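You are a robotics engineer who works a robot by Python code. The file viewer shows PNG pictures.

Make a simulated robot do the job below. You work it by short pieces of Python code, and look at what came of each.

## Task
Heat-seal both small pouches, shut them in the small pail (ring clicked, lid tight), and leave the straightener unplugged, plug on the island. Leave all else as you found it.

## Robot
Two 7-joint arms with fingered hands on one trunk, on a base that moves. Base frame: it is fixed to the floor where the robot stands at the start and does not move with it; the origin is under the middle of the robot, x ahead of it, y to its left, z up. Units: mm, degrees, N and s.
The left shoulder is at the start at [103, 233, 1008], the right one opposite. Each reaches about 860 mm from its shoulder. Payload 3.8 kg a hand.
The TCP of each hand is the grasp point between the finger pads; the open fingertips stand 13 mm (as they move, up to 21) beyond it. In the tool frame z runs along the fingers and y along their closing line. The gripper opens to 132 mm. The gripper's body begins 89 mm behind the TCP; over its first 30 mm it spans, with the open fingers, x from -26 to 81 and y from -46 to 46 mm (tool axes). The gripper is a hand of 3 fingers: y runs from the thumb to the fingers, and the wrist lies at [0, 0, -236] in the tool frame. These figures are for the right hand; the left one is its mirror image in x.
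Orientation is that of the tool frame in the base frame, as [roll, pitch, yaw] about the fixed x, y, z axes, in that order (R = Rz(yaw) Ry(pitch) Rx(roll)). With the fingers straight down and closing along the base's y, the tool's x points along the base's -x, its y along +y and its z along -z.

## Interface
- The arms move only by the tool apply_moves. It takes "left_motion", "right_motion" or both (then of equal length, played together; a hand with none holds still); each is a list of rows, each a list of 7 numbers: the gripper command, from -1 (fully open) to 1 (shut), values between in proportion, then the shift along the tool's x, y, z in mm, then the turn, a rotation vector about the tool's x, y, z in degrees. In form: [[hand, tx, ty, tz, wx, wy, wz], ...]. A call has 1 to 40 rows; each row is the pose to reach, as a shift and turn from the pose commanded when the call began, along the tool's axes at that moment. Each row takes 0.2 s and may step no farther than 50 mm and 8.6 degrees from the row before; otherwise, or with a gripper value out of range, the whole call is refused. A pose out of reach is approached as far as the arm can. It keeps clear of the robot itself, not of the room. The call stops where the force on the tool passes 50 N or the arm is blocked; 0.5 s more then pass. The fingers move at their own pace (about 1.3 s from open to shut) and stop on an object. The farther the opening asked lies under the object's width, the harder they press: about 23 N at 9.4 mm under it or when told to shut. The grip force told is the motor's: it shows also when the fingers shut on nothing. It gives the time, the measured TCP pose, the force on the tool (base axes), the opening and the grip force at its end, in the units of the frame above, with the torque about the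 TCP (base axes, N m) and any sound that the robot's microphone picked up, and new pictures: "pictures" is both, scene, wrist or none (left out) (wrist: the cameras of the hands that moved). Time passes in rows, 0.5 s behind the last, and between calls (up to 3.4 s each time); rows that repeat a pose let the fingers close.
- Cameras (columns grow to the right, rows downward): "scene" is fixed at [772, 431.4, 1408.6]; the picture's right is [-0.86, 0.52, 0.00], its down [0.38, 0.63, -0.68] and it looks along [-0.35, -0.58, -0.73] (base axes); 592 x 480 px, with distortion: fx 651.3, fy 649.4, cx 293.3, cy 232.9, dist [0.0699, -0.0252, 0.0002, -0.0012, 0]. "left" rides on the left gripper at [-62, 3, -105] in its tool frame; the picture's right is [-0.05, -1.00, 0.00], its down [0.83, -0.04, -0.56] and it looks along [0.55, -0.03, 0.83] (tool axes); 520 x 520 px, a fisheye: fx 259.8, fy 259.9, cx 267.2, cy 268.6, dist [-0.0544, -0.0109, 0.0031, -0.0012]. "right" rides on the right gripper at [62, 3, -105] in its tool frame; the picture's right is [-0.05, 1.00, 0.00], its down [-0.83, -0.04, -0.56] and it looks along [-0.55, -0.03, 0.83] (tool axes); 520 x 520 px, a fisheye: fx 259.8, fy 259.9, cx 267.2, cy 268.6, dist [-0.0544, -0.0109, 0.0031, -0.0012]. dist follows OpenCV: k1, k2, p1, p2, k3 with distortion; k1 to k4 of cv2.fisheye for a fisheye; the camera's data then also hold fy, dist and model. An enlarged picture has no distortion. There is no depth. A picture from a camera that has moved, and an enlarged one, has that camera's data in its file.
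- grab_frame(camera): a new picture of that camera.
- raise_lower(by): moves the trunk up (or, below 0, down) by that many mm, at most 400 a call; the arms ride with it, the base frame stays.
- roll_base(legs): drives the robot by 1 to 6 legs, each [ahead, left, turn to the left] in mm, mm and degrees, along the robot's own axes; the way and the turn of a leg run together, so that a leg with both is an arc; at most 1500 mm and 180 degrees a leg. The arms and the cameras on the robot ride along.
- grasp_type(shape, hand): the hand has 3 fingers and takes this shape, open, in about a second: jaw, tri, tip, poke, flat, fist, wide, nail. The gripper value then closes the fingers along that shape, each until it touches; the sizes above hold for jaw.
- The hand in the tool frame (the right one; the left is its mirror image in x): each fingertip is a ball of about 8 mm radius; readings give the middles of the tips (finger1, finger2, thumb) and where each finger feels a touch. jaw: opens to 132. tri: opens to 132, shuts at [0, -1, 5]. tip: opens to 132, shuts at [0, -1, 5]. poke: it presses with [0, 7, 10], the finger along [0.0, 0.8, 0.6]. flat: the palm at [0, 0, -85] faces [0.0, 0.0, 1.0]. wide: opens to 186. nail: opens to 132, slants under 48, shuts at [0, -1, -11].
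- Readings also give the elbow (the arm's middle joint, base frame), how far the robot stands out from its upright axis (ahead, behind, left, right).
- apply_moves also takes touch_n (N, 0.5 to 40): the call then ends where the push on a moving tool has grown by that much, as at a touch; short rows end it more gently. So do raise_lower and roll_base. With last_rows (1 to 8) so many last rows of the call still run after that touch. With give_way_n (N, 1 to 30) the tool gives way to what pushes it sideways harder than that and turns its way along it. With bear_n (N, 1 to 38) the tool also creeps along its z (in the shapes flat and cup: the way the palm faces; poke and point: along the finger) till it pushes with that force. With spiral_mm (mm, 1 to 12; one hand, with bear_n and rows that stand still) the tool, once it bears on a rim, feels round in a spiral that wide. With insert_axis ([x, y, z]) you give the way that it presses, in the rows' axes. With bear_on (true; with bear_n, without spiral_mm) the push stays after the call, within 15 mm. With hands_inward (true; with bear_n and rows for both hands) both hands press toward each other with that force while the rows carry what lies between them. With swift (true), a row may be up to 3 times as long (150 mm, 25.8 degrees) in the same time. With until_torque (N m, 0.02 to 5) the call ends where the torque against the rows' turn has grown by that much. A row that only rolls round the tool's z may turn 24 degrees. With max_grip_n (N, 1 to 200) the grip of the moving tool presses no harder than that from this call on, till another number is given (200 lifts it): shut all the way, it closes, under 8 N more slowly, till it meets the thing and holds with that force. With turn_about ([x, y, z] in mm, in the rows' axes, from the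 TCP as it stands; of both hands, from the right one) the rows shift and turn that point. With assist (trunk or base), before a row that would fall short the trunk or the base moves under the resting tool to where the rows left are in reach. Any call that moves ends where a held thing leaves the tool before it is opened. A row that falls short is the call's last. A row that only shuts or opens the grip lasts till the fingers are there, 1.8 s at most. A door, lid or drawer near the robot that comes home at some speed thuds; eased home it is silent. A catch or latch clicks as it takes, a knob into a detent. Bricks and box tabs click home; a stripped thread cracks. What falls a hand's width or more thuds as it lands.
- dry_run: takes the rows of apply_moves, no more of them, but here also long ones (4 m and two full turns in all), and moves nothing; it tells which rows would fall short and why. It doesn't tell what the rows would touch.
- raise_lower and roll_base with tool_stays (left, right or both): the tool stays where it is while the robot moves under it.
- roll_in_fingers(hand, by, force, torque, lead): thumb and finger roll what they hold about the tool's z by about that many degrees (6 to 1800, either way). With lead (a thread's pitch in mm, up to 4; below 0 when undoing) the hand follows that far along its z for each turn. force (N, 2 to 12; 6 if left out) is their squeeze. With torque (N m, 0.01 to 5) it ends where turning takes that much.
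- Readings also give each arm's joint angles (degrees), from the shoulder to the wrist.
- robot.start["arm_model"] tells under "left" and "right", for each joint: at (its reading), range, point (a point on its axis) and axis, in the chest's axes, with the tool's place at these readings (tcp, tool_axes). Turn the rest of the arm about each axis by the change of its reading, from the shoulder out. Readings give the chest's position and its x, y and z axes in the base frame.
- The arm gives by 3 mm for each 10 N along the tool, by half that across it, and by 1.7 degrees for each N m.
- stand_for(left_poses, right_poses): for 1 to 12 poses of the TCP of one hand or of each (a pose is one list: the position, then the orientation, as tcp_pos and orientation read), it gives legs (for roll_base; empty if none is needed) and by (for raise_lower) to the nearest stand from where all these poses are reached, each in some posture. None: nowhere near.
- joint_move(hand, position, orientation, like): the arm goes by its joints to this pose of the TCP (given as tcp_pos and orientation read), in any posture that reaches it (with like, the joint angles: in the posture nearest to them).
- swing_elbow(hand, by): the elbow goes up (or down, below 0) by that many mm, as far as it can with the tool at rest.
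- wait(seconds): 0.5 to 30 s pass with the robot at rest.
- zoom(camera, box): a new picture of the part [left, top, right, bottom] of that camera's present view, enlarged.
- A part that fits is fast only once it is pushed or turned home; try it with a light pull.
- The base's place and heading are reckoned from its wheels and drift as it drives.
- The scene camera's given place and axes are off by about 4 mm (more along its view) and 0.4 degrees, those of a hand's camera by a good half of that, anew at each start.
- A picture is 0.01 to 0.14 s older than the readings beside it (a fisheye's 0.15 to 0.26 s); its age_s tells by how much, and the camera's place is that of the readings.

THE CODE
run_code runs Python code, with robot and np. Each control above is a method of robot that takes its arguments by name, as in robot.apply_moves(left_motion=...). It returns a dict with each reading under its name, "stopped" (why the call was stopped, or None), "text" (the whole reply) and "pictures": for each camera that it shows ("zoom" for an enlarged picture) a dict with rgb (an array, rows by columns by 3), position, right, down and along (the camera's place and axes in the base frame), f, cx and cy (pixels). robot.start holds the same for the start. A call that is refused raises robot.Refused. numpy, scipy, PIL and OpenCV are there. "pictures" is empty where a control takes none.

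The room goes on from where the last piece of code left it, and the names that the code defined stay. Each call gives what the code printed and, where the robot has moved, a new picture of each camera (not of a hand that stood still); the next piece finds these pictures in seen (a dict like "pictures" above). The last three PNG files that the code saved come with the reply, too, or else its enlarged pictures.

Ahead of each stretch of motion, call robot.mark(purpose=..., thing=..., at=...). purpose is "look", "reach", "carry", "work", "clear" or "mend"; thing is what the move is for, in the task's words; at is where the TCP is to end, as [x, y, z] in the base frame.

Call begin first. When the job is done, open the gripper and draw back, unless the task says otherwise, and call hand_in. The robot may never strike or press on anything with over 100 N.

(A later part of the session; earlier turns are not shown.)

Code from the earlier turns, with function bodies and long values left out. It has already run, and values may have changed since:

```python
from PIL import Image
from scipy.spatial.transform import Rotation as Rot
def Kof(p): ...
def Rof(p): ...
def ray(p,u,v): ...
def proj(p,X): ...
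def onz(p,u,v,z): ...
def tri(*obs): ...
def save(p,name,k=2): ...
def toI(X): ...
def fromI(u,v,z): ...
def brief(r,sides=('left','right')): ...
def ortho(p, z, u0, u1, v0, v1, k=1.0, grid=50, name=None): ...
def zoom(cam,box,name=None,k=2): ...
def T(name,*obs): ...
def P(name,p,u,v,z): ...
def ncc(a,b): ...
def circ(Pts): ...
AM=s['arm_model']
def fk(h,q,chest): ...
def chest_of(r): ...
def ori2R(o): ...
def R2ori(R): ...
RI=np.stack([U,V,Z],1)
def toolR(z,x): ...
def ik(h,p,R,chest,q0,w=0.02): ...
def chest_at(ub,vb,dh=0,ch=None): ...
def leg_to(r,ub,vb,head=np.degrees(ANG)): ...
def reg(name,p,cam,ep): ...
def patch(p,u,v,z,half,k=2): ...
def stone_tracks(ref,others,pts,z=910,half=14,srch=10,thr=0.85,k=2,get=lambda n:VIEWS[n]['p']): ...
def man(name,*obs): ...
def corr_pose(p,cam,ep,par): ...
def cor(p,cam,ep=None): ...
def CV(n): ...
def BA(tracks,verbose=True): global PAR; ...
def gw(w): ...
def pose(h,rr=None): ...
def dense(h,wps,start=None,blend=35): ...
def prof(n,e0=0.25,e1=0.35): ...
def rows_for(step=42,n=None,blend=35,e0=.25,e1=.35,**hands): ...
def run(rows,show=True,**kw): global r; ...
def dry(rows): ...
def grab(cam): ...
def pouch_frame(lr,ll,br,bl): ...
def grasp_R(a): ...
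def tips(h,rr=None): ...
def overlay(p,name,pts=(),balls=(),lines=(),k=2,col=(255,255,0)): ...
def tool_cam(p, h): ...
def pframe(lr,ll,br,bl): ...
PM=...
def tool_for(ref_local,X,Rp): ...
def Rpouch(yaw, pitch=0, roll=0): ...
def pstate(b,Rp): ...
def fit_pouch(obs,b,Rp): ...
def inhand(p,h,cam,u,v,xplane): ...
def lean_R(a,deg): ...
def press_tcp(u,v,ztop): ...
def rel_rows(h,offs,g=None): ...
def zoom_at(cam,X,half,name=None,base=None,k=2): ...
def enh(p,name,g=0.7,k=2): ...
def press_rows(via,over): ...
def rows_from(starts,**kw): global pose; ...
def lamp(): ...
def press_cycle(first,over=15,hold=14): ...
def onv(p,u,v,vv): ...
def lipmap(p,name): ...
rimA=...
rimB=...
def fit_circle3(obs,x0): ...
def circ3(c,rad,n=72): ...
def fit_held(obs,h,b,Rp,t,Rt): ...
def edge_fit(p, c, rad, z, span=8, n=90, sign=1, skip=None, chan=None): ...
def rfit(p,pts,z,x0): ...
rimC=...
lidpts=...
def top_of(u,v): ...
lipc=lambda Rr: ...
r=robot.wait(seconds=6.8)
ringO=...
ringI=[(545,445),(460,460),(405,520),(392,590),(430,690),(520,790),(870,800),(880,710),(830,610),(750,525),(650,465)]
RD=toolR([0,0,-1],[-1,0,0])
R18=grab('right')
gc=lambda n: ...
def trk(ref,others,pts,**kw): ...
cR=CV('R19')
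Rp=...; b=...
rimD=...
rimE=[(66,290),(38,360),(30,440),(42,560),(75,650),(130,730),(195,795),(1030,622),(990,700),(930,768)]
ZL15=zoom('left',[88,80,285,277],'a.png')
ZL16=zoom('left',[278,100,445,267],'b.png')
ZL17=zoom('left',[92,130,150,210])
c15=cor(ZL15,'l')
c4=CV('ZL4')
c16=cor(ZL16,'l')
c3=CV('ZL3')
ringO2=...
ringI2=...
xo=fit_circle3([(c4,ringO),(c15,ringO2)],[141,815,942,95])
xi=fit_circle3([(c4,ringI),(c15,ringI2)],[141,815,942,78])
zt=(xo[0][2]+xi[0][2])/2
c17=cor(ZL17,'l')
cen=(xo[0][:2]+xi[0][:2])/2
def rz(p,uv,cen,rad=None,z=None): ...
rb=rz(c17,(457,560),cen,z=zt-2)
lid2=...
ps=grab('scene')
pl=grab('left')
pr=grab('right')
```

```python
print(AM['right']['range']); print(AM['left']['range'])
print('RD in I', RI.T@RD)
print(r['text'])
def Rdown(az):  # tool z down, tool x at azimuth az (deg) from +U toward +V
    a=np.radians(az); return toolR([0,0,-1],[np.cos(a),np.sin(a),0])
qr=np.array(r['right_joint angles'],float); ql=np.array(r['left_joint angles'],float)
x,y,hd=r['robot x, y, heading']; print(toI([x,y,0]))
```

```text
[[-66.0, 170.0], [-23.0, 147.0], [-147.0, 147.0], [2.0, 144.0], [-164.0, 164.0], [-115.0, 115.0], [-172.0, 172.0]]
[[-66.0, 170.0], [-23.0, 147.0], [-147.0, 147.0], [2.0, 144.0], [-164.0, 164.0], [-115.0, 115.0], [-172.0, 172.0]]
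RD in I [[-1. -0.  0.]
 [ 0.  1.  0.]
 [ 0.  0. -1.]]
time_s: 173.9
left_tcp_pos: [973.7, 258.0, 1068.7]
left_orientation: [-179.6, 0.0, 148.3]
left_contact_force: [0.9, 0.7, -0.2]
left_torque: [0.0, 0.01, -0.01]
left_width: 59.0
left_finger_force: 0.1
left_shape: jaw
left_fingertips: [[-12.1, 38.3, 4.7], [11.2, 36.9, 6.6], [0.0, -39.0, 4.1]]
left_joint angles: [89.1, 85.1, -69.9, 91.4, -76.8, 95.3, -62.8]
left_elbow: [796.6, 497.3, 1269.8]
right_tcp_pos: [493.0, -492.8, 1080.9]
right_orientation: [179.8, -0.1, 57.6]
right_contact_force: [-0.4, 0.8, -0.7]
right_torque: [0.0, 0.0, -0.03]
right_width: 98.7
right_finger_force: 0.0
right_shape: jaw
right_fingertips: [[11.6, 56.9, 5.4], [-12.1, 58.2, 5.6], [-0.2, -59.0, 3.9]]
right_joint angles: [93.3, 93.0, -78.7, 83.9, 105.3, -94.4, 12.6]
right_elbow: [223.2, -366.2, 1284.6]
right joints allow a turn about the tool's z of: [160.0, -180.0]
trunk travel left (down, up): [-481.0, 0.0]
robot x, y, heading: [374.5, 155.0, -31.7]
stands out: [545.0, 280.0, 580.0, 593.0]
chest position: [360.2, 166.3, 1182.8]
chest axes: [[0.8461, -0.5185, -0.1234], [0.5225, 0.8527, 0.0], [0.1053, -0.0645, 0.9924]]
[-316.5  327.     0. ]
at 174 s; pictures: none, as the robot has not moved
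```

```python
CH0=( np.array([-17.,0,1182.8]), Rot.from_euler('y',7.1,degrees=True).as_matrix())
print(CH0[1], chest_of(r)[1])
def show(h,pI,R,ub,vb,q0):
    ch=chest_at(ub,vb,ch=CH0);q,e,a=ik(h,fromI(*pI),R,ch,q0);_,_,pts=fk(h,q,ch)
    print(h,pI,'base',ub,vb,'q',np.round(q),'err',round(e,1),round(a,1),'sh',np.round(toI(pts[0])),'elbow',np.round(toI(pts[3])));return q
show('right',(121,-165,1081),Rdown(90),-317,327,qr)
for vb in (430,470,500):
    for az in (180,0):
        show('right',(137,615,940),Rdown(az),-317,vb,qr)
    show('left',(140,897,938),RD,-317,vb,ql)
    show('left',(140,722,938),RD,-317,vb,ql)
for vb in (-130,-60,0,60):
    show('left',(124,-165+87,1060),RD,-317,vb,ql)
    show('left',(124,-165+87,1120),RD,-317,vb,ql)
    show('right',(124,-165,1080),Rdown(180),-317,vb,qr)
```

```text
[[ 1.   0.   0.1]
 [ 0.   1.   0. ]
 [-0.1  0.   1. ]] [[ 0.8  0.5  0.1]
 [-0.5  0.9 -0.1]
 [-0.1  0.   1. ]]
right (121, -165, 1081) base -317 327 q [ 93.  93. -79.  84. 105. -95.  12.] err 0.0 0.0 sh [-314.  153. 1180.] elbow [-175. -198. 1286.]
right (137, 615, 940) base -317 430 q [105.  -4. -81.  42.  98. -84. -24.] err 0.0 0.0 sh [-314.  256. 1180.] elbow [ -11.  357. 1203.]
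right (137, 615, 940) base -317 430 q [108.  -4. -87.  42. 104. -82. 155.] err 0.0 0.0 sh [-314.  256. 1180.] elbow [ -12.  358. 1212.]
left (140, 897, 938) base -317 430 q [ 75.  86. -75.  87. -81.  78. -73.] err 0.0 0.0 sh [-314.  604. 1180.] elbow [-148.  955. 1231.]
left (140, 722, 938) base -317 430 q [ 80.  73. -74. 102. -87.  81. -44.] err 0.0 0.0 sh [-314.  604. 1180.] elbow [ -84.  915. 1217.]
right (137, 615, 940) base -317 470 q [103.   6. -81.  57.  97. -83. -19.] err 0.0 0.0 sh [-314.  296. 1180.] elbow [  13.  345. 1207.]
right (137, 615, 940) base -317 470 q [107.   6. -88.  57. 104. -79. 160.] err 0.0 0.0 sh [-314.  296. 1180.] elbow [  11.  348. 1225.]
left (140, 897, 938) base -317 470 q [ 76.  84. -75.  92. -83.  78. -66.] err 0.0 0.0 sh [-314.  644. 1180.] elbow [-139.  991. 1230.]
left (140, 722, 938) base -317 470 q [ 82.  68. -74. 103. -88.  82. -38.] err 0.0 0.0 sh [-314.  644. 1180.] elbow [ -64.  937. 1213.]
right (137, 615, 940) base -317 500 q [101.  12. -81.  65.  96. -83. -17.] err 0.0 0.0 sh [-314.  326. 1180.] elbow [  23.  340. 1209.]
right (137, 615, 940) base -317 500 q [106.  12. -88.  65. 103. -78. 162.] err 0.0 0.0 sh [-314.  326. 1180.] elbow [  21.  345. 1230.]
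left (140, 897, 938) base -317 500 q [ 77.  83. -75.  95. -84.  79. -60.] err 0.0 0.0 sh [-314.  674. 1180.] elbow [-129. 1016. 1228.]
left (140, 722, 938) base -317 500 q [ 83.  64. -75. 103. -88.  83. -34.] err 0.0 0.0 sh [-314.  674. 1180.] elbow [ -49.  951. 1210.]
left (124, -78, 1060) base -317 -130 q [104.  44. -74.  95. -77.  93. -17.] err 0.0 0.0 sh [-314.   44. 1180.] elbow [  10.  198. 1276.]
left (124, -78, 1120) base -317 -130 q [110.  45. -72.  90. -71.  97. -19.] err 0.0 0.0 sh [-314.   44. 1180.] elbow [   2.  191. 1310.]
right (124, -165, 1080) base -317 -130 q [107.  42. -74.  92. 105. -94. -17.] err 0.0 0.0 sh [-314. -304. 1180.] elbow [  11. -441. 1289.]
left (124, -78, 1060) base -317 -60 q [107.  33. -74.  86. -77.  92. -14.] err 0.0 0.0 sh [-314.  114. 1180.] elbow [  22.  203. 1277.]
left (124, -78, 1120) base -317 -60 q [113.  33. -73.  81. -72.  97. -17.] err 0.0 0.0 sh [-314.  114. 1180.] elbow [  13.  196. 1312.]
right (124, -165, 1080) base -317 -60 q [104.  53. -73.  98. 106. -94. -21.] err 0.0 0.0 sh [-314. -234. 1180.] elbow [ -10. -431. 1287.]
left (124, -78, 1060) base -317 0 q [110.  23. -75.  75. -77.  92. -14.] err 0.0 0.0 sh [-314.  174. 1180.] elbow [  22.  202. 1277.]
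left (124, -78, 1120) base -317 0 q [116.  23. -73.  70. -72.  97. -17.] err 0.0 0.0 sh [-314.  174. 1180.] elbow [  11.  195. 1311.]
right (124, -165, 1080) base -317 0 q [101.  62. -72. 102. 106. -95. -27.] err 0.0 0.0 sh [-314. -174. 1180.] elbow [ -36. -416. 1285.]
left (124, -78, 1060) base -317 60 q [113.  11. -75.  60. -77.  93. -17.] err 0.0 0.0 sh [-314.  234. 1180.] elbow [   9.  197. 1273.]
left (124, -78, 1120) base -317 60 q [119.  11. -73.  55. -73.  98. -20.] err 0.0 0.0 sh [-314.  234. 1180.] elbow [  -4.  188. 1306.]
right (124, -165, 1080) base -317 60 q [ 98.  70. -72. 103. 106. -95. -34.] err 0.0 0.0 sh [-314. -114. 1180.] elbow [ -66. -393. 1283.]
at 174 s; pictures: none, as the robot has not moved
```

```python
sc=cor(ps,'s')
for z in (0,50,100,150,200,250):
    P('wheel px z%d'%z,sc,700,850,z)
for z in (100,300,500,700):
    P('cord low z%d'%z,sc,538,950,z)
zoom('scene',(296,280,496,480),'z1.png',1.5)
zoom('left',(300,240,520,460),'z2.png',1.5)
```

```text
wheel px z0 [-256.2   62.4    0. ]
wheel px z50 [-250.9   87.3   50. ]
wheel px z100 [-245.7  112.3  100. ]
wheel px z150 [-240.5  137.2  150. ]
wheel px z200 [-235.3  162.2  200. ]
wheel px z250 [-230.1  187.1  250. ]
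cord low z100 [-73.9 219.  100. ]
cord low z300 [-79.3 302.5 300. ]
cord low z500 [-84.6 386.  500. ]
cord low z700 [-90.  469.5 700. ]
at 174 s; pictures: z1.png, z2.png
```

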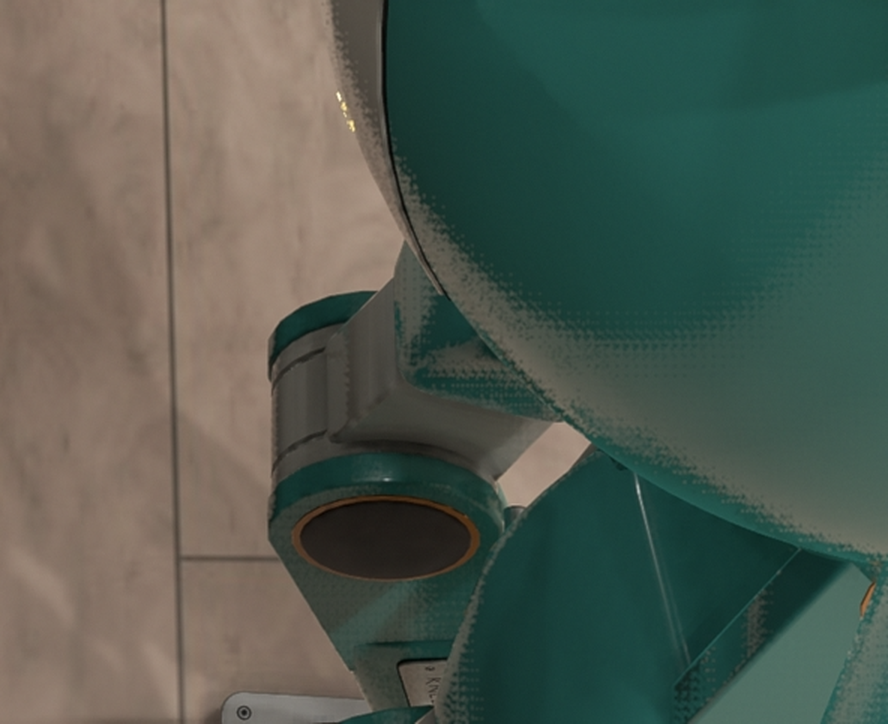

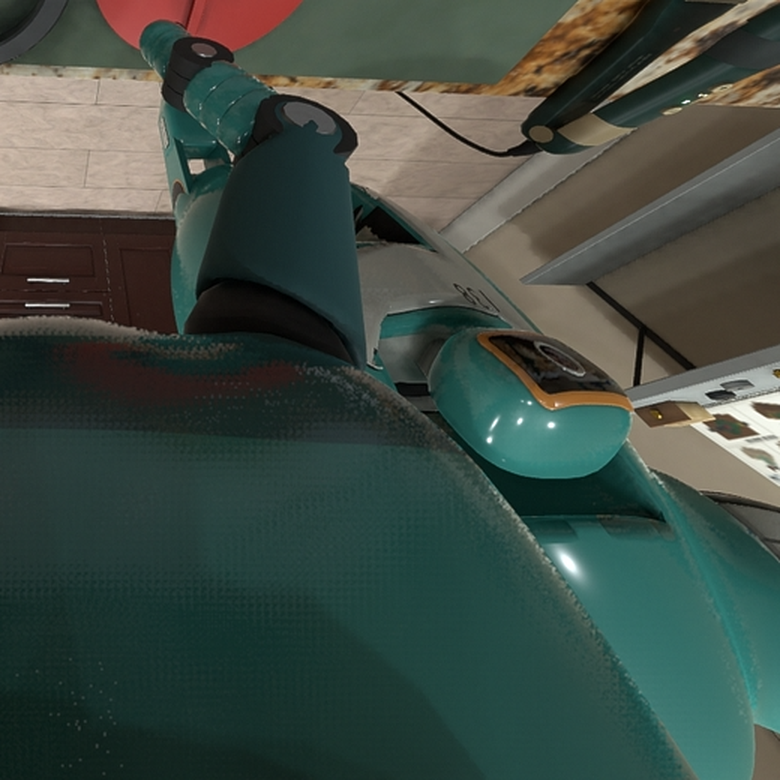

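```python
print(toI([772,431.4,1408.6]))
robot.mark(purpose='reach',thing='ring and lid',at=[float(x) for x in fromI(140,809,938)])
leg=leg_to(r,-317,487);print(leg)
r=robot.roll_base(legs=[leg]);brief(r)
rows=rows_for(left=[(fromI(140,809,1005),RD,gw(100))],right=[(fromI(121,30,1095),Rdown(96),gw(103)),(fromI(137,560,1075),Rdown(172),gw(128)),(fromI(137,615,1005),Rdown(180),-1)])
dry(rows)
```

```text
[-120.5  769.7 1408.6]
[-1.0278694160158552, 159.9966856748944, 0.3999999999999986]
t 176.0 stopped None
left I [ 138.8  887.  1070.2] pos [1054.5, 396.9, 1070.2] ori [-179.7, -0.1, 148.9] F [-0.2, -0.4, 0.3] T [-0.01, 0.0, 0.02] w 59.0 gf 0.1 
   q [89.1, 85.1, -69.9, 91.4, -76.8, 95.3, -62.8] elbow [-134.9  998.5 1269.4]
right I [ 124.5   -3.5 1079.5] pos [579.6, -356.5, 1079.5] ori [179.8, -0.2, 58.2] F [-0.8, -1.0, -0.7] T [-0.02, -0.02, 0.04] w 98.7 gf 0.0 
   q [93.3, 93.0, -78.7, 83.8, 105.2, -94.5, 12.6] elbow [-172.4  -36.3 1288. ]
base [457.6, 293.7, -31.1] chest [441.4, 300.2, 1183.4] trunk [-481.0, 0.0]
21 rows: every row is in reach
left fingertips at the last pose, as now bent (base frame): [[1046.0, 357.0, 1000.0], [1025.0, 368.0, 999.0], [996.0, 297.0, 1001.0]]
right fingertips at the last pose, as now bent (base frame): [[932.0, 221.0, 1001.0], [953.0, 209.0, 1000.0], [882.0, 116.0, 1002.0]]
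at 176 s; pictures: scene, right, left
```

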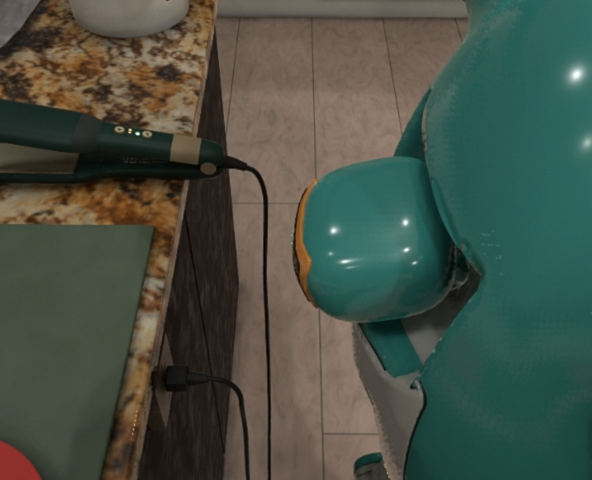

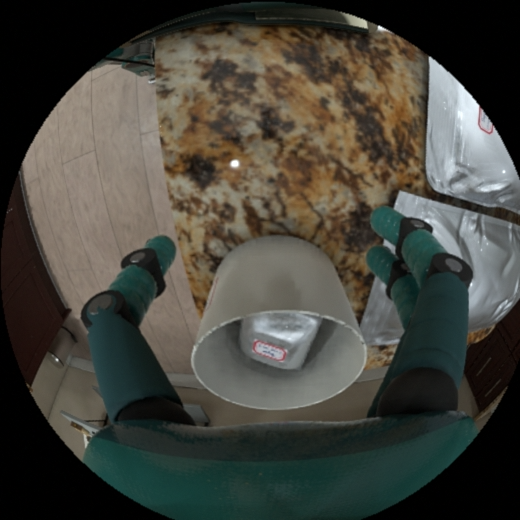

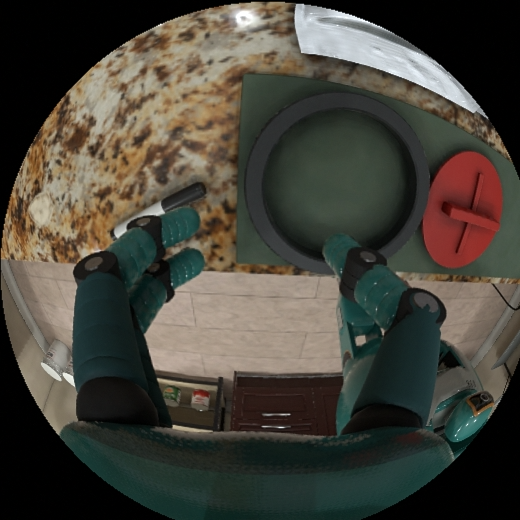

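```python
L_a=seen['left']; R_a=seen['right']
rows=rows_for(left=[(fromI(140,809,990),RD,gw(104))],right=[(fromI(126,40,1085),Rdown(97),gw(103)),(fromI(137,545,1060),Rdown(172),gw(128)),(fromI(137,615,990),Rdown(180),-1)])
run(rows,pictures='none')
L_b=grab('left');R_b=grab('right')
lc=cor(L_b,'l');rc=cor(R_b,'r')
ringL=[circ3((140,809,946),95),circ3((140,809,946),81),circ3((137,615,930),86),[fromI(131,555,948),fromI(143,555,948),fromI(143,674,948),fromI(131,674,948),fromI(131,555,948)]]
overlay(lc,'l.png',lines=ringL,balls=[(t,8) for t in tips('left')]);overlay(rc,'r.png',lines=ringL,balls=[(t,8) for t in tips('right')])
```

```text
t 180.4 stopped None
left I [139.9 810.3 988.4] pos [1015.6, 330.8, 988.4] ori [-179.5, 0.0, 148.7] F [0.5, -0.6, -0.3] T [0.01, -0.01, -0.05] w 103.8 gf 0.1 
   q [83.8, 77.7, -71.8, 100.3, -82.0, 86.3, -49.1] elbow [-103.3  985.7 1239. ]
right I [136.2 616.  991.8] pos [911.5, 166.7, 991.8] ori [-179.8, -0.2, 148.8] F [0.5, 0.5, 0.0] T [0.01, -0.02, -0.02] w 130.7 gf 0.0 
   q [106.0, 11.0, -77.8, 61.8, 98.2, -88.1, -17.7] elbow [  18.4  342.  1233.6]
base [457.9, 294.1, -31.1] chest [442.2, 302.1, 1182.7] trunk [-481.0, 0.0]
at 180 s; pictures: scene, right, left, l.png, r.png
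```

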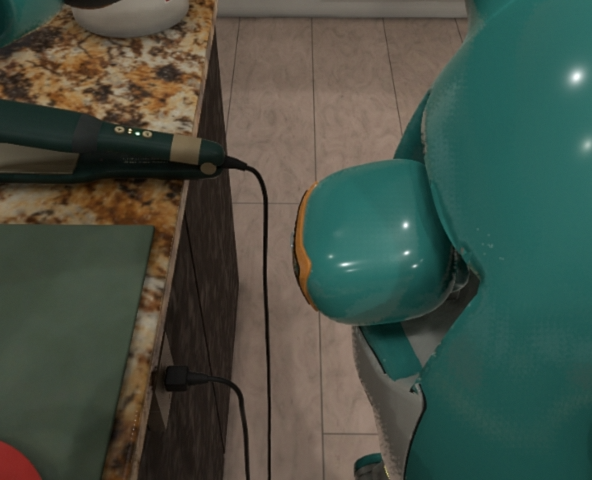

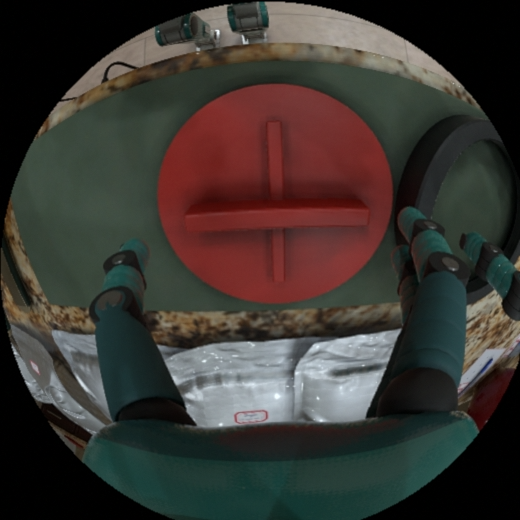

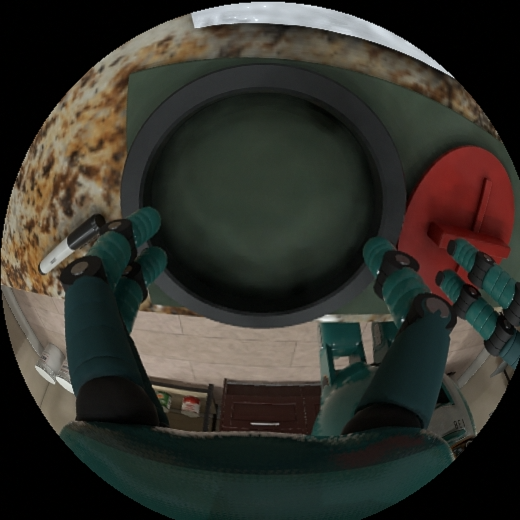

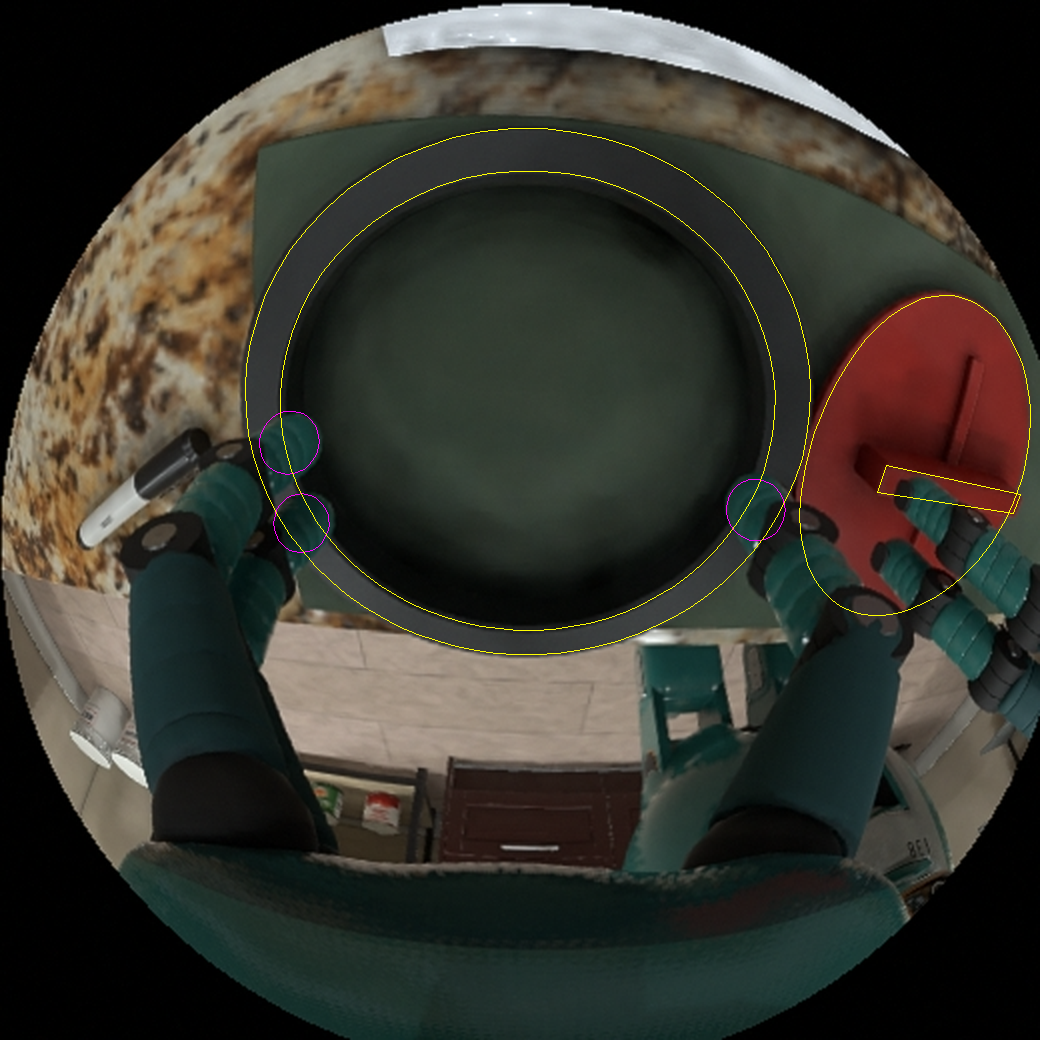

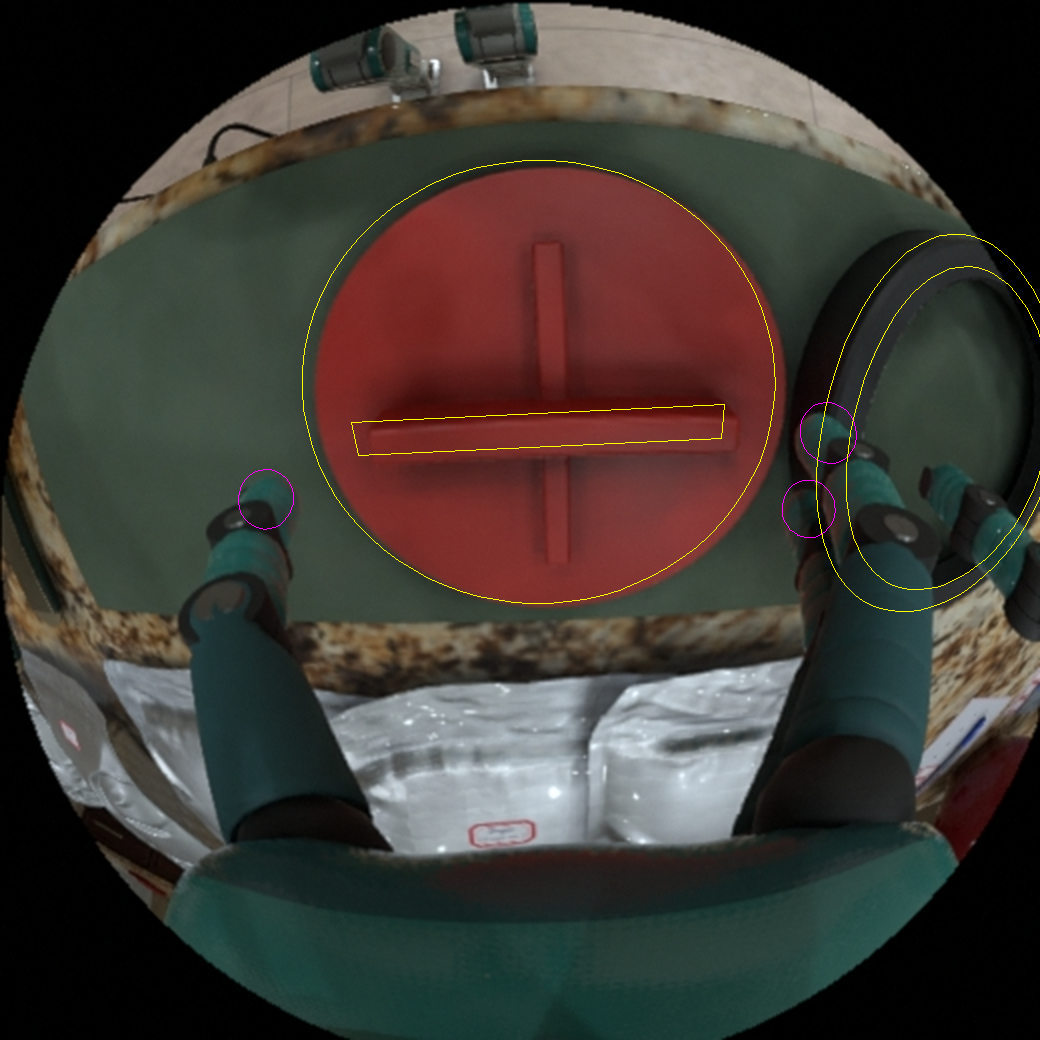

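```python
zb=zoom('right',(165,140,385,300),None);save(zb,'z1.png',2);print(zb['rgb'].shape)
zr=zoom('right',(390,105,520,235),None);Image.fromarray(np.clip((zr['rgb']/255.)**0.55*255,0,255).astype('uint8')).resize((1040,1040),Image.LANCZOS).save('z2.png')
zl=zoom('left',(110,50,420,340),None);im=Image.fromarray(np.clip((zl['rgb']/255.)**0.55*255,0,255).astype('uint8'));im.resize((im.width*2,im.height*2),Image.LANCZOS).save('z3.png')
print(r['left_fingertips'],r['right_fingertips'])
```

```text
(520, 520, 3)
[[-12.0, 59.0, 6.3], [11.7, 59.5, 5.8], [0.0, -60.9, 3.7]] [[11.6, 74.1, 4.2], [-11.7, 73.0, 5.0], [0.4, -74.9, 3.8]]
at 180 s; pictures: z1.png, z2.png, z3.png
```

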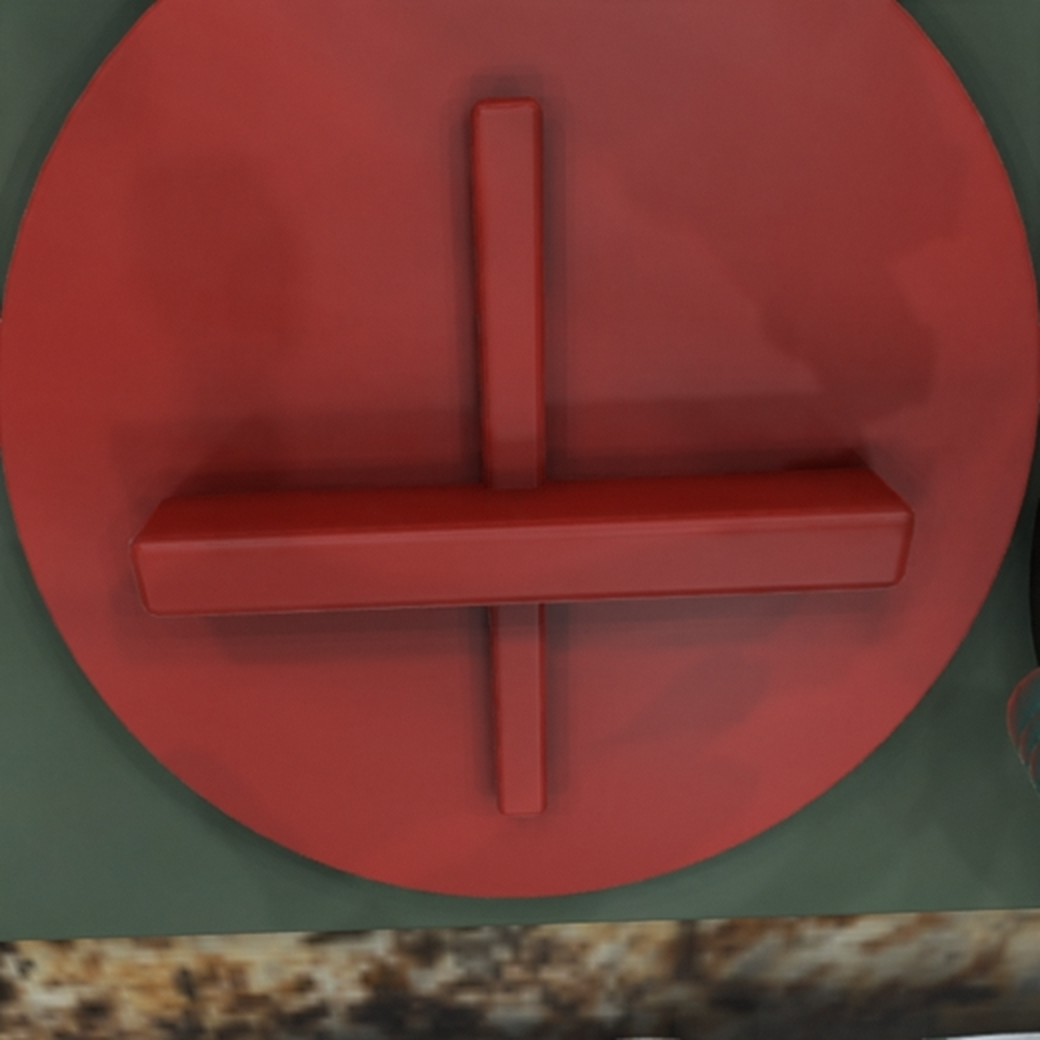

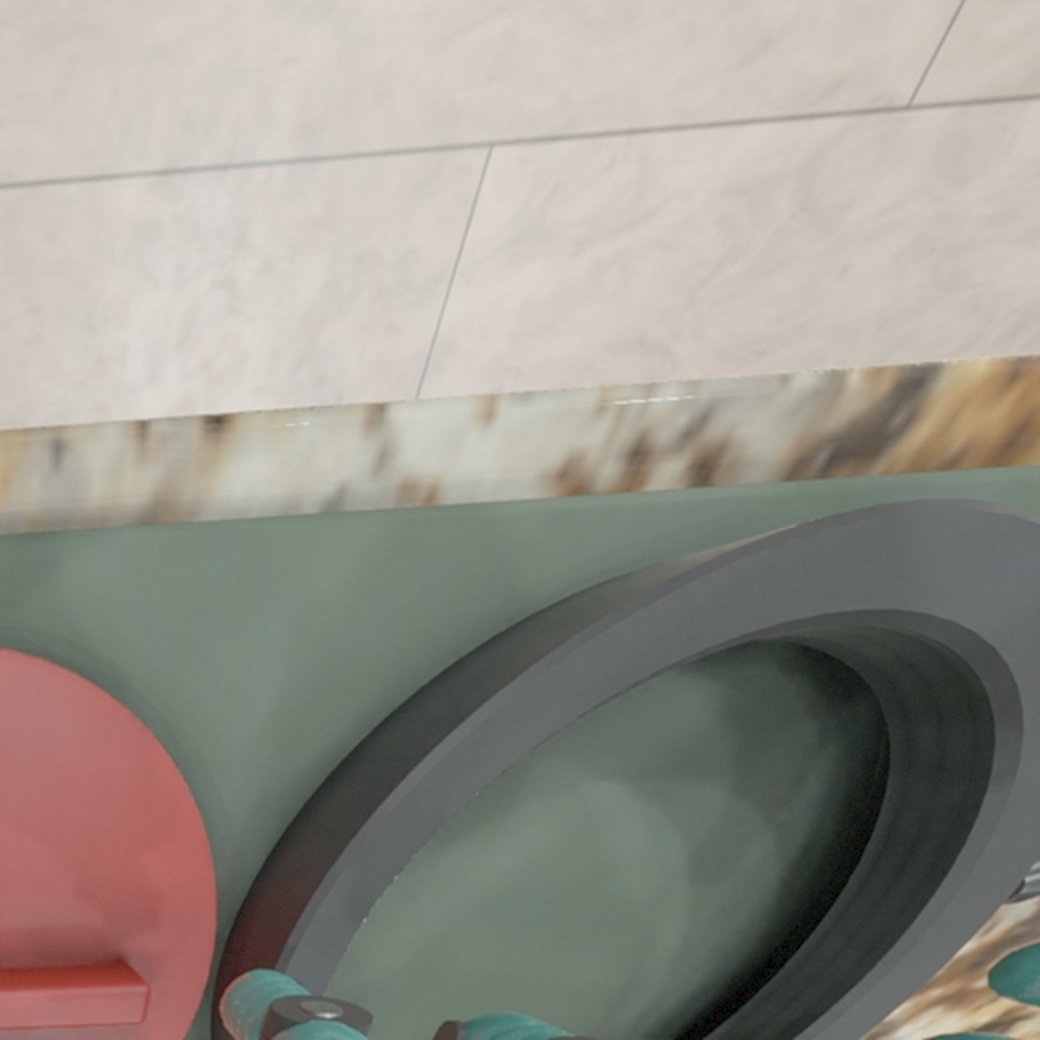

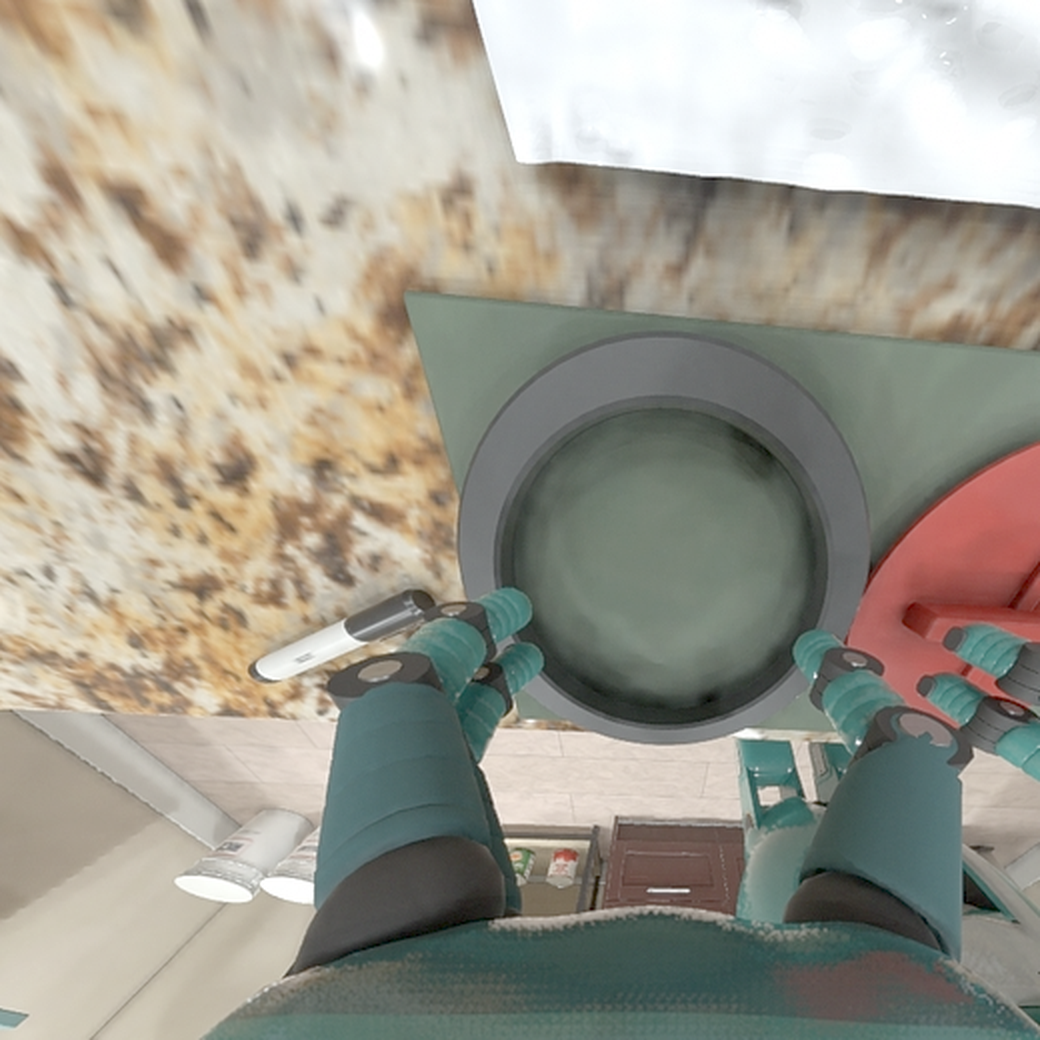

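```python
zc=cor(zb,'r')
for z in (945,948,951):
    c=[toI(onz(zc,u/2,v/2,z)) for u,v in [(130,541),(146,616),(905,586),(914,512)]]
    print(z,np.round(c,1).tolist(),'mid',np.round(np.mean(c,0),1),'len',round((c[2][1]+c[3][1]-c[0][1]-c[1][1])/2,1))
for z in (927,930):
    c=[toI(onz(zc,u/2,v/2,z)) for u,v in [(168,497),(866,465)]];print(z,np.round(c,1).tolist())
pts=[(150,0),(0,330),(0,450),(95,665),(300,850),(520,898),(760,838),(940,672),(1036,380),(1000,160),(895,0)]
for z in (927,930,933):
    c=circ([toI(onz(zc,u/2,v/2,z)) for u,v in pts]);print(z,c)
zlc=cor(zl,'l')
bore=[(513,560),(560,455),(668,408),(770,455),(815,560),(770,680),(665,724),(570,690)]
for z in (942,944): print('bore',z,circ([toI(onz(zlc,u/2,v/2,z)) for u,v in bore]))
out=[(458,540),(520,395),(668,331),(812,395),(871,540),(665,744)]
for z in (944,946): print('outer',z,circ([toI(onz(zlc,u/2,v/2,z)) for u,v in out]))
```

```text
945 [[136.0, 558.8, 945.0], [149.0, 558.4, 945.0], [150.3, 682.8, 945.0], [137.8, 682.0, 945.0]] mid [143.3 620.5 945. ] len 123.8
948 [[135.0, 560.0, 948.0], [147.7, 559.5, 948.0], [148.9, 681.5, 948.0], [136.7, 680.7, 948.0]] mid [142.1 620.4 948. ] len 121.3
951 [[133.9, 561.1, 951.0], [146.3, 560.7, 951.0], [147.5, 680.2, 951.0], [135.6, 679.4, 951.0]] mid [140.8 620.3 951. ] len 118.9
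927 [[135.0, 560.5, 927.0], [135.8, 680.0, 927.0]]
930 [[134.1, 561.5, 930.0], [134.8, 678.9, 930.0]]
927 (array([141.1, 620.8]), np.float64(87.3), np.float64(0.94))
930 (array([140. , 620.7]), np.float64(85.8), np.float64(0.92))
933 (array([139. , 620.6]), np.float64(84.3), np.float64(0.91))
bore 942 (array([137.2, 809.3]), np.float64(77.1), np.float64(1.67))
bore 944 (array([138. , 809.3]), np.float64(76.0), np.float64(1.65))
outer 944 (array([138.7, 808.5]), np.float64(97.4), np.float64(0.43))
outer 946 (array([139.5, 808.6]), np.float64(96.0), np.float64(0.42))
at 180 s; pictures: none, as the robot has not moved
```

```python
robot.mark(purpose='reach',thing='ring and lid',at=[float(x) for x in fromI(139,809,942)])
RL=Rdown(179.4)
rows=rows_for(step=24,left=[(fromI(139,808.8,968),RD,gw(106)),(fromI(139,808.8,942),RD,gw(108))],right=[(fromI(141,620.4,972),RL,-1),(fromI(141,620.4,944.5),RL,-1)],blend=10)
run(rows,pictures='none',max_grip_n=200)
R_c=grab('right');L_c=grab('left');save(R_c,'r.png');save(L_c,'l.png')
print(toI(tips('left')),toI(tips('right')))
print([l for l in r['text'].splitlines() if 'touch' in l])
```

```text
t 181.5 stopped None
left I [138.  808.5 943. ] pos [1013.0, 330.3, 943.0] ori [179.9, 0.0, 148.9] F [0.8, 0.6, 0.6] T [0.0, -0.01, 0.02] w 108.5 gf 0.1 
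   q [79.5, 75.9, -73.5, 100.9, -86.1, 81.7, -47.8] elbow [ -98.8  984.6 1220.9]
right I [141.6 621.7 944.2] pos [919.0, 168.8, 944.2] ori [-179.9, -0.1, 148.2] F [-0.9, 0.3, 0.5] T [0.06, 0.01, 0.0] w 130.7 gf 0.0 
   q [101.9, 8.1, -79.6, 58.9, 95.0, -84.8, -18.5] elbow [  19.3  352.6 1207.9]
base [457.8, 294.1, -31.1] chest [442.1, 302.1, 1182.8] trunk [-481.0, 0.0]
  > right_touch: [-, [-11.9, 74.2, 13.1], -]
[[149.9 869.5 936.9]
 [125.1 870.8 937. ]
 [138.2 745.6 938.2]] [[130.6 695.9 939.9]
 [153.9 694.6 939.1]
 [140.5 546.8 940.5]]
['right_touch: [-, [-11.9, 74.2, 13.1], -]']
at 181 s; pictures: scene, right, left, r.png, l.png
```

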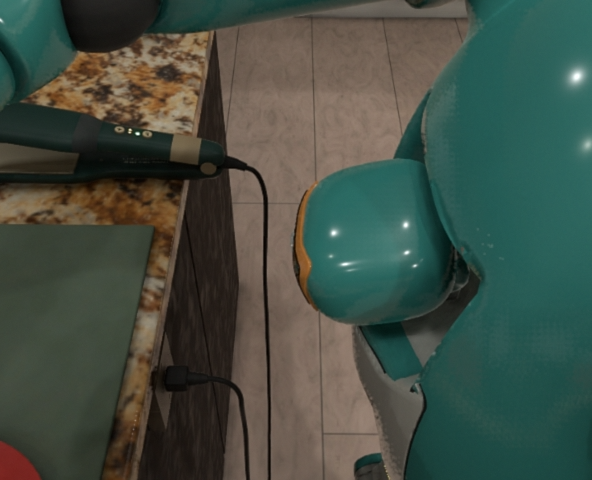

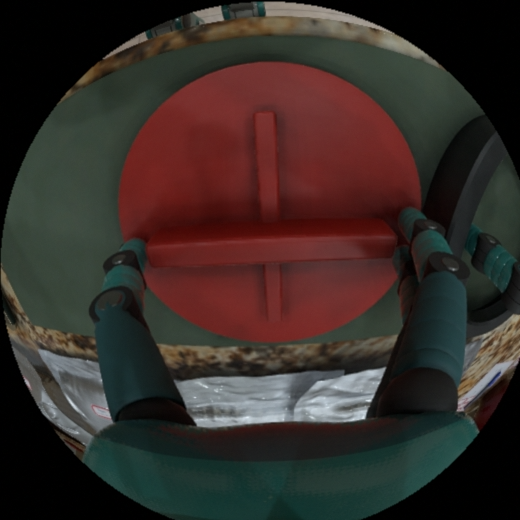

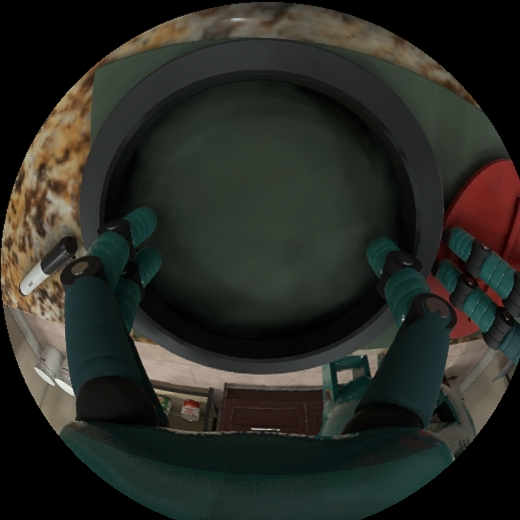

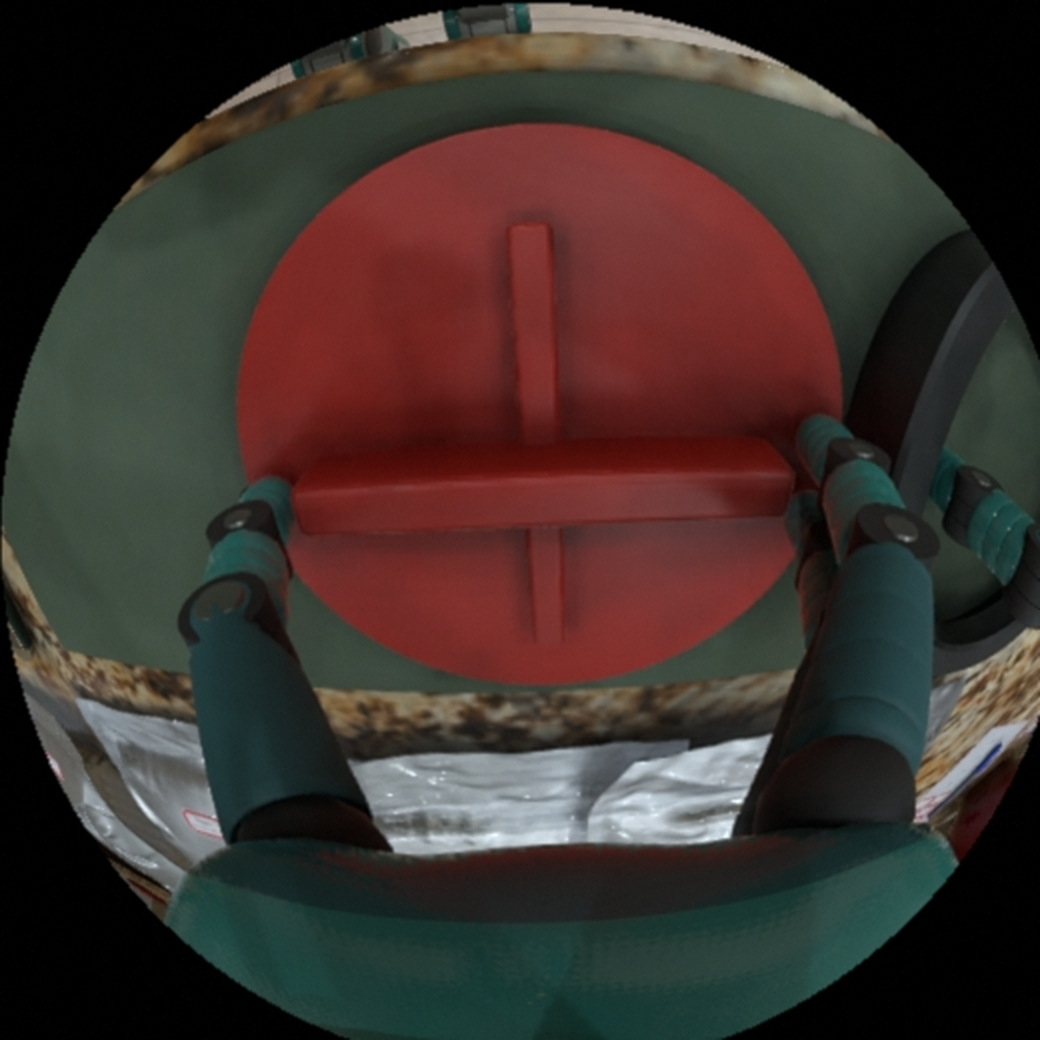

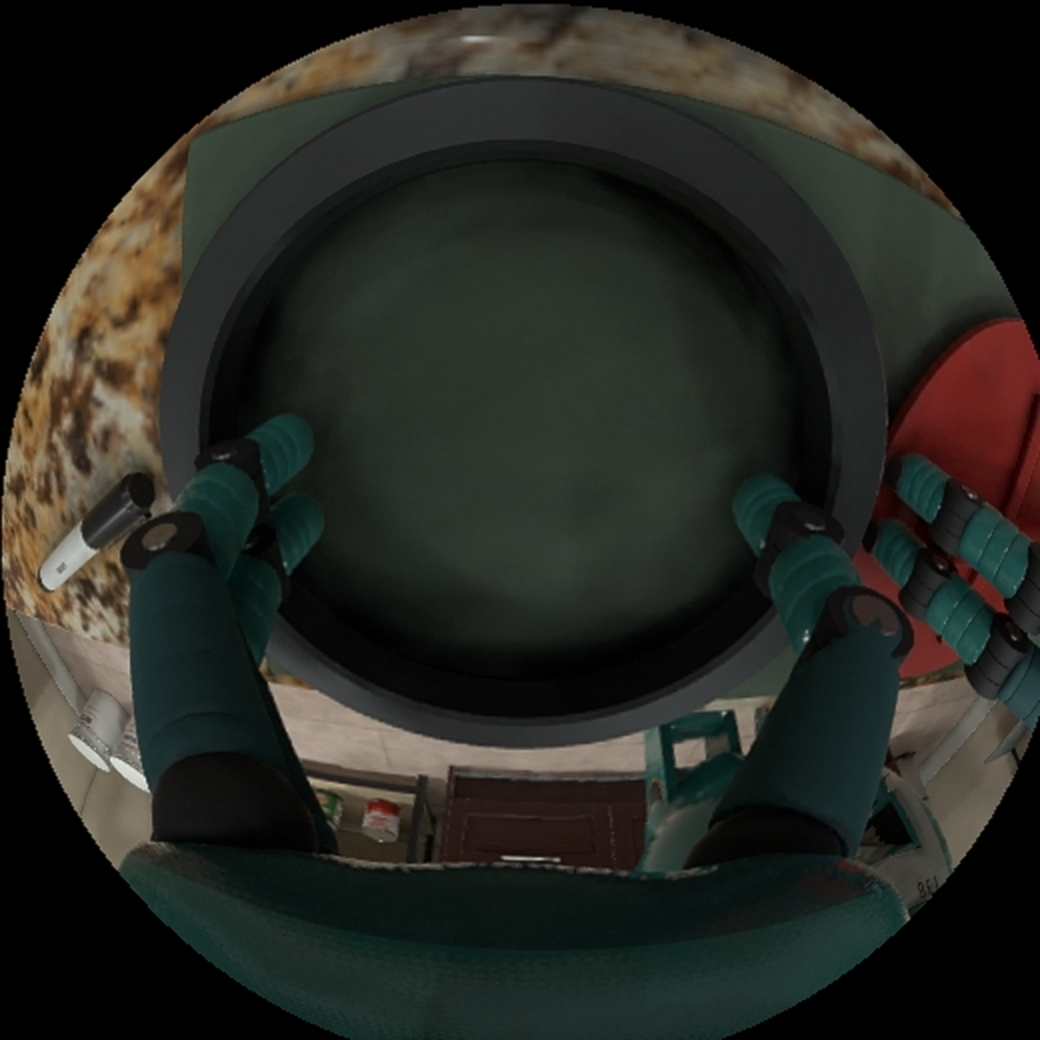

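```python
rc=cor(R_c,'r');t,Rt=pose('right')
for z in (947,949,951):
    c=np.array([Rt.T@(onz(rc,u/2,v/2,z)-t) for u,v in [(293,488),(303,535),(785,518),(796,472)]]);print(z,np.round(c,1).tolist(),np.round(c.mean(0),1))
c=np.array([Rt.T@(onz(rc,u/2,v/2,931)-t) for u,v in [(325,452),(762,437)]]);print(np.round(c,1))
```

```text
947 [[5.5, -63.5, -2.7], [-8.3, -64.8, -2.7], [-9.7, 60.0, -2.9], [3.6, 60.6, -2.9]] [-2.2 -1.9 -2.8]
949 [[6.4, -62.3, -4.7], [-7.1, -63.5, -4.7], [-8.4, 58.9, -4.9], [4.6, 59.4, -4.9]] [-1.1 -1.9 -4.8]
951 [[7.4, -61.1, -6.7], [-5.8, -62.3, -6.7], [-7.1, 57.7, -6.9], [5.6, 58.2, -6.9]] [ 0.  -1.9 -6.8]
[[  7.6 -59.9  13.3]
 [  6.1  57.2  13.1]]
at 181 s; pictures: none, as the robot has not moved
```

```python
rows={'left_motion':[[-1,0,0,0.5,0,0,0]]*3,'right_motion':[[1,0,-0.5,-0.3,0,0,0]]*3}
run(rows,pictures='none')
print(r['left_fingertips'],r['right_fingertips'])
print([l for l in r['text'].splitlines() if 'touch' in l or 'hold' in l])
R_c=grab('right');L_c=grab('left');save(R_c,'r.png');save(L_c,'l.png')
```

```text
t 183.2 stopped None
left I [138.6 808.6 944.1] pos [1013.6, 330.0, 944.1] ori [-180.0, 0.1, 148.8] F [0.3, 1.2, 2.5] T [-0.34, 0.1, -0.01] w 128.9 gf 0.1 
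   q [79.5, 75.9, -73.4, 101.0, -85.9, 81.7, -47.9] elbow [ -98.8  984.6 1220.9]
right I [141.8 622.5 945. ] pos [919.7, 169.4, 945.0] ori [179.7, -0.1, 148.2] F [-0.7, 0.5, 1.9] T [0.12, -0.09, 0.01] w 113.8 gf 0.1 
   q [101.9, 8.4, -79.5, 59.3, 95.0, -84.6, -18.4] elbow [  18.4  348.6 1203.8]
base [457.8, 294.1, -31.1] chest [442.0, 302.3, 1182.7] trunk [-481.0, 0.0]
  > left_mean force: [0.34, 0.8, 3.1]
  > left_touch: [[-15.8, 76.5, 5.1], [16.2, 77.1, 5.3], [1.4, -78.2, 4.9]]
  > right_mean force: [0.22, 0.68, 2.78]
  > right_touch: [-, [-12.0, 62.7, 14.1], [-1.6, -62.5, -8.5]]
[[-12.4, 70.7, 6.5], [11.6, 68.6, 7.5], [-0.3, -69.5, 5.4]] [[12.2, 66.8, 6.6], [-12.0, 59.1, 4.9], [0.4, -71.3, 3.2]]
['left_touch: [[-15.8, 76.5, 5.1], [16.2, 77.1, 5.3], [1.4, -78.2, 4.9]]', 'right_touch: [-, [-12.0, 62.7, 14.1], [-1.6, -62.5, -8.5]]']
at 183 s; pictures: scene, right, left, r.png, l.png
```

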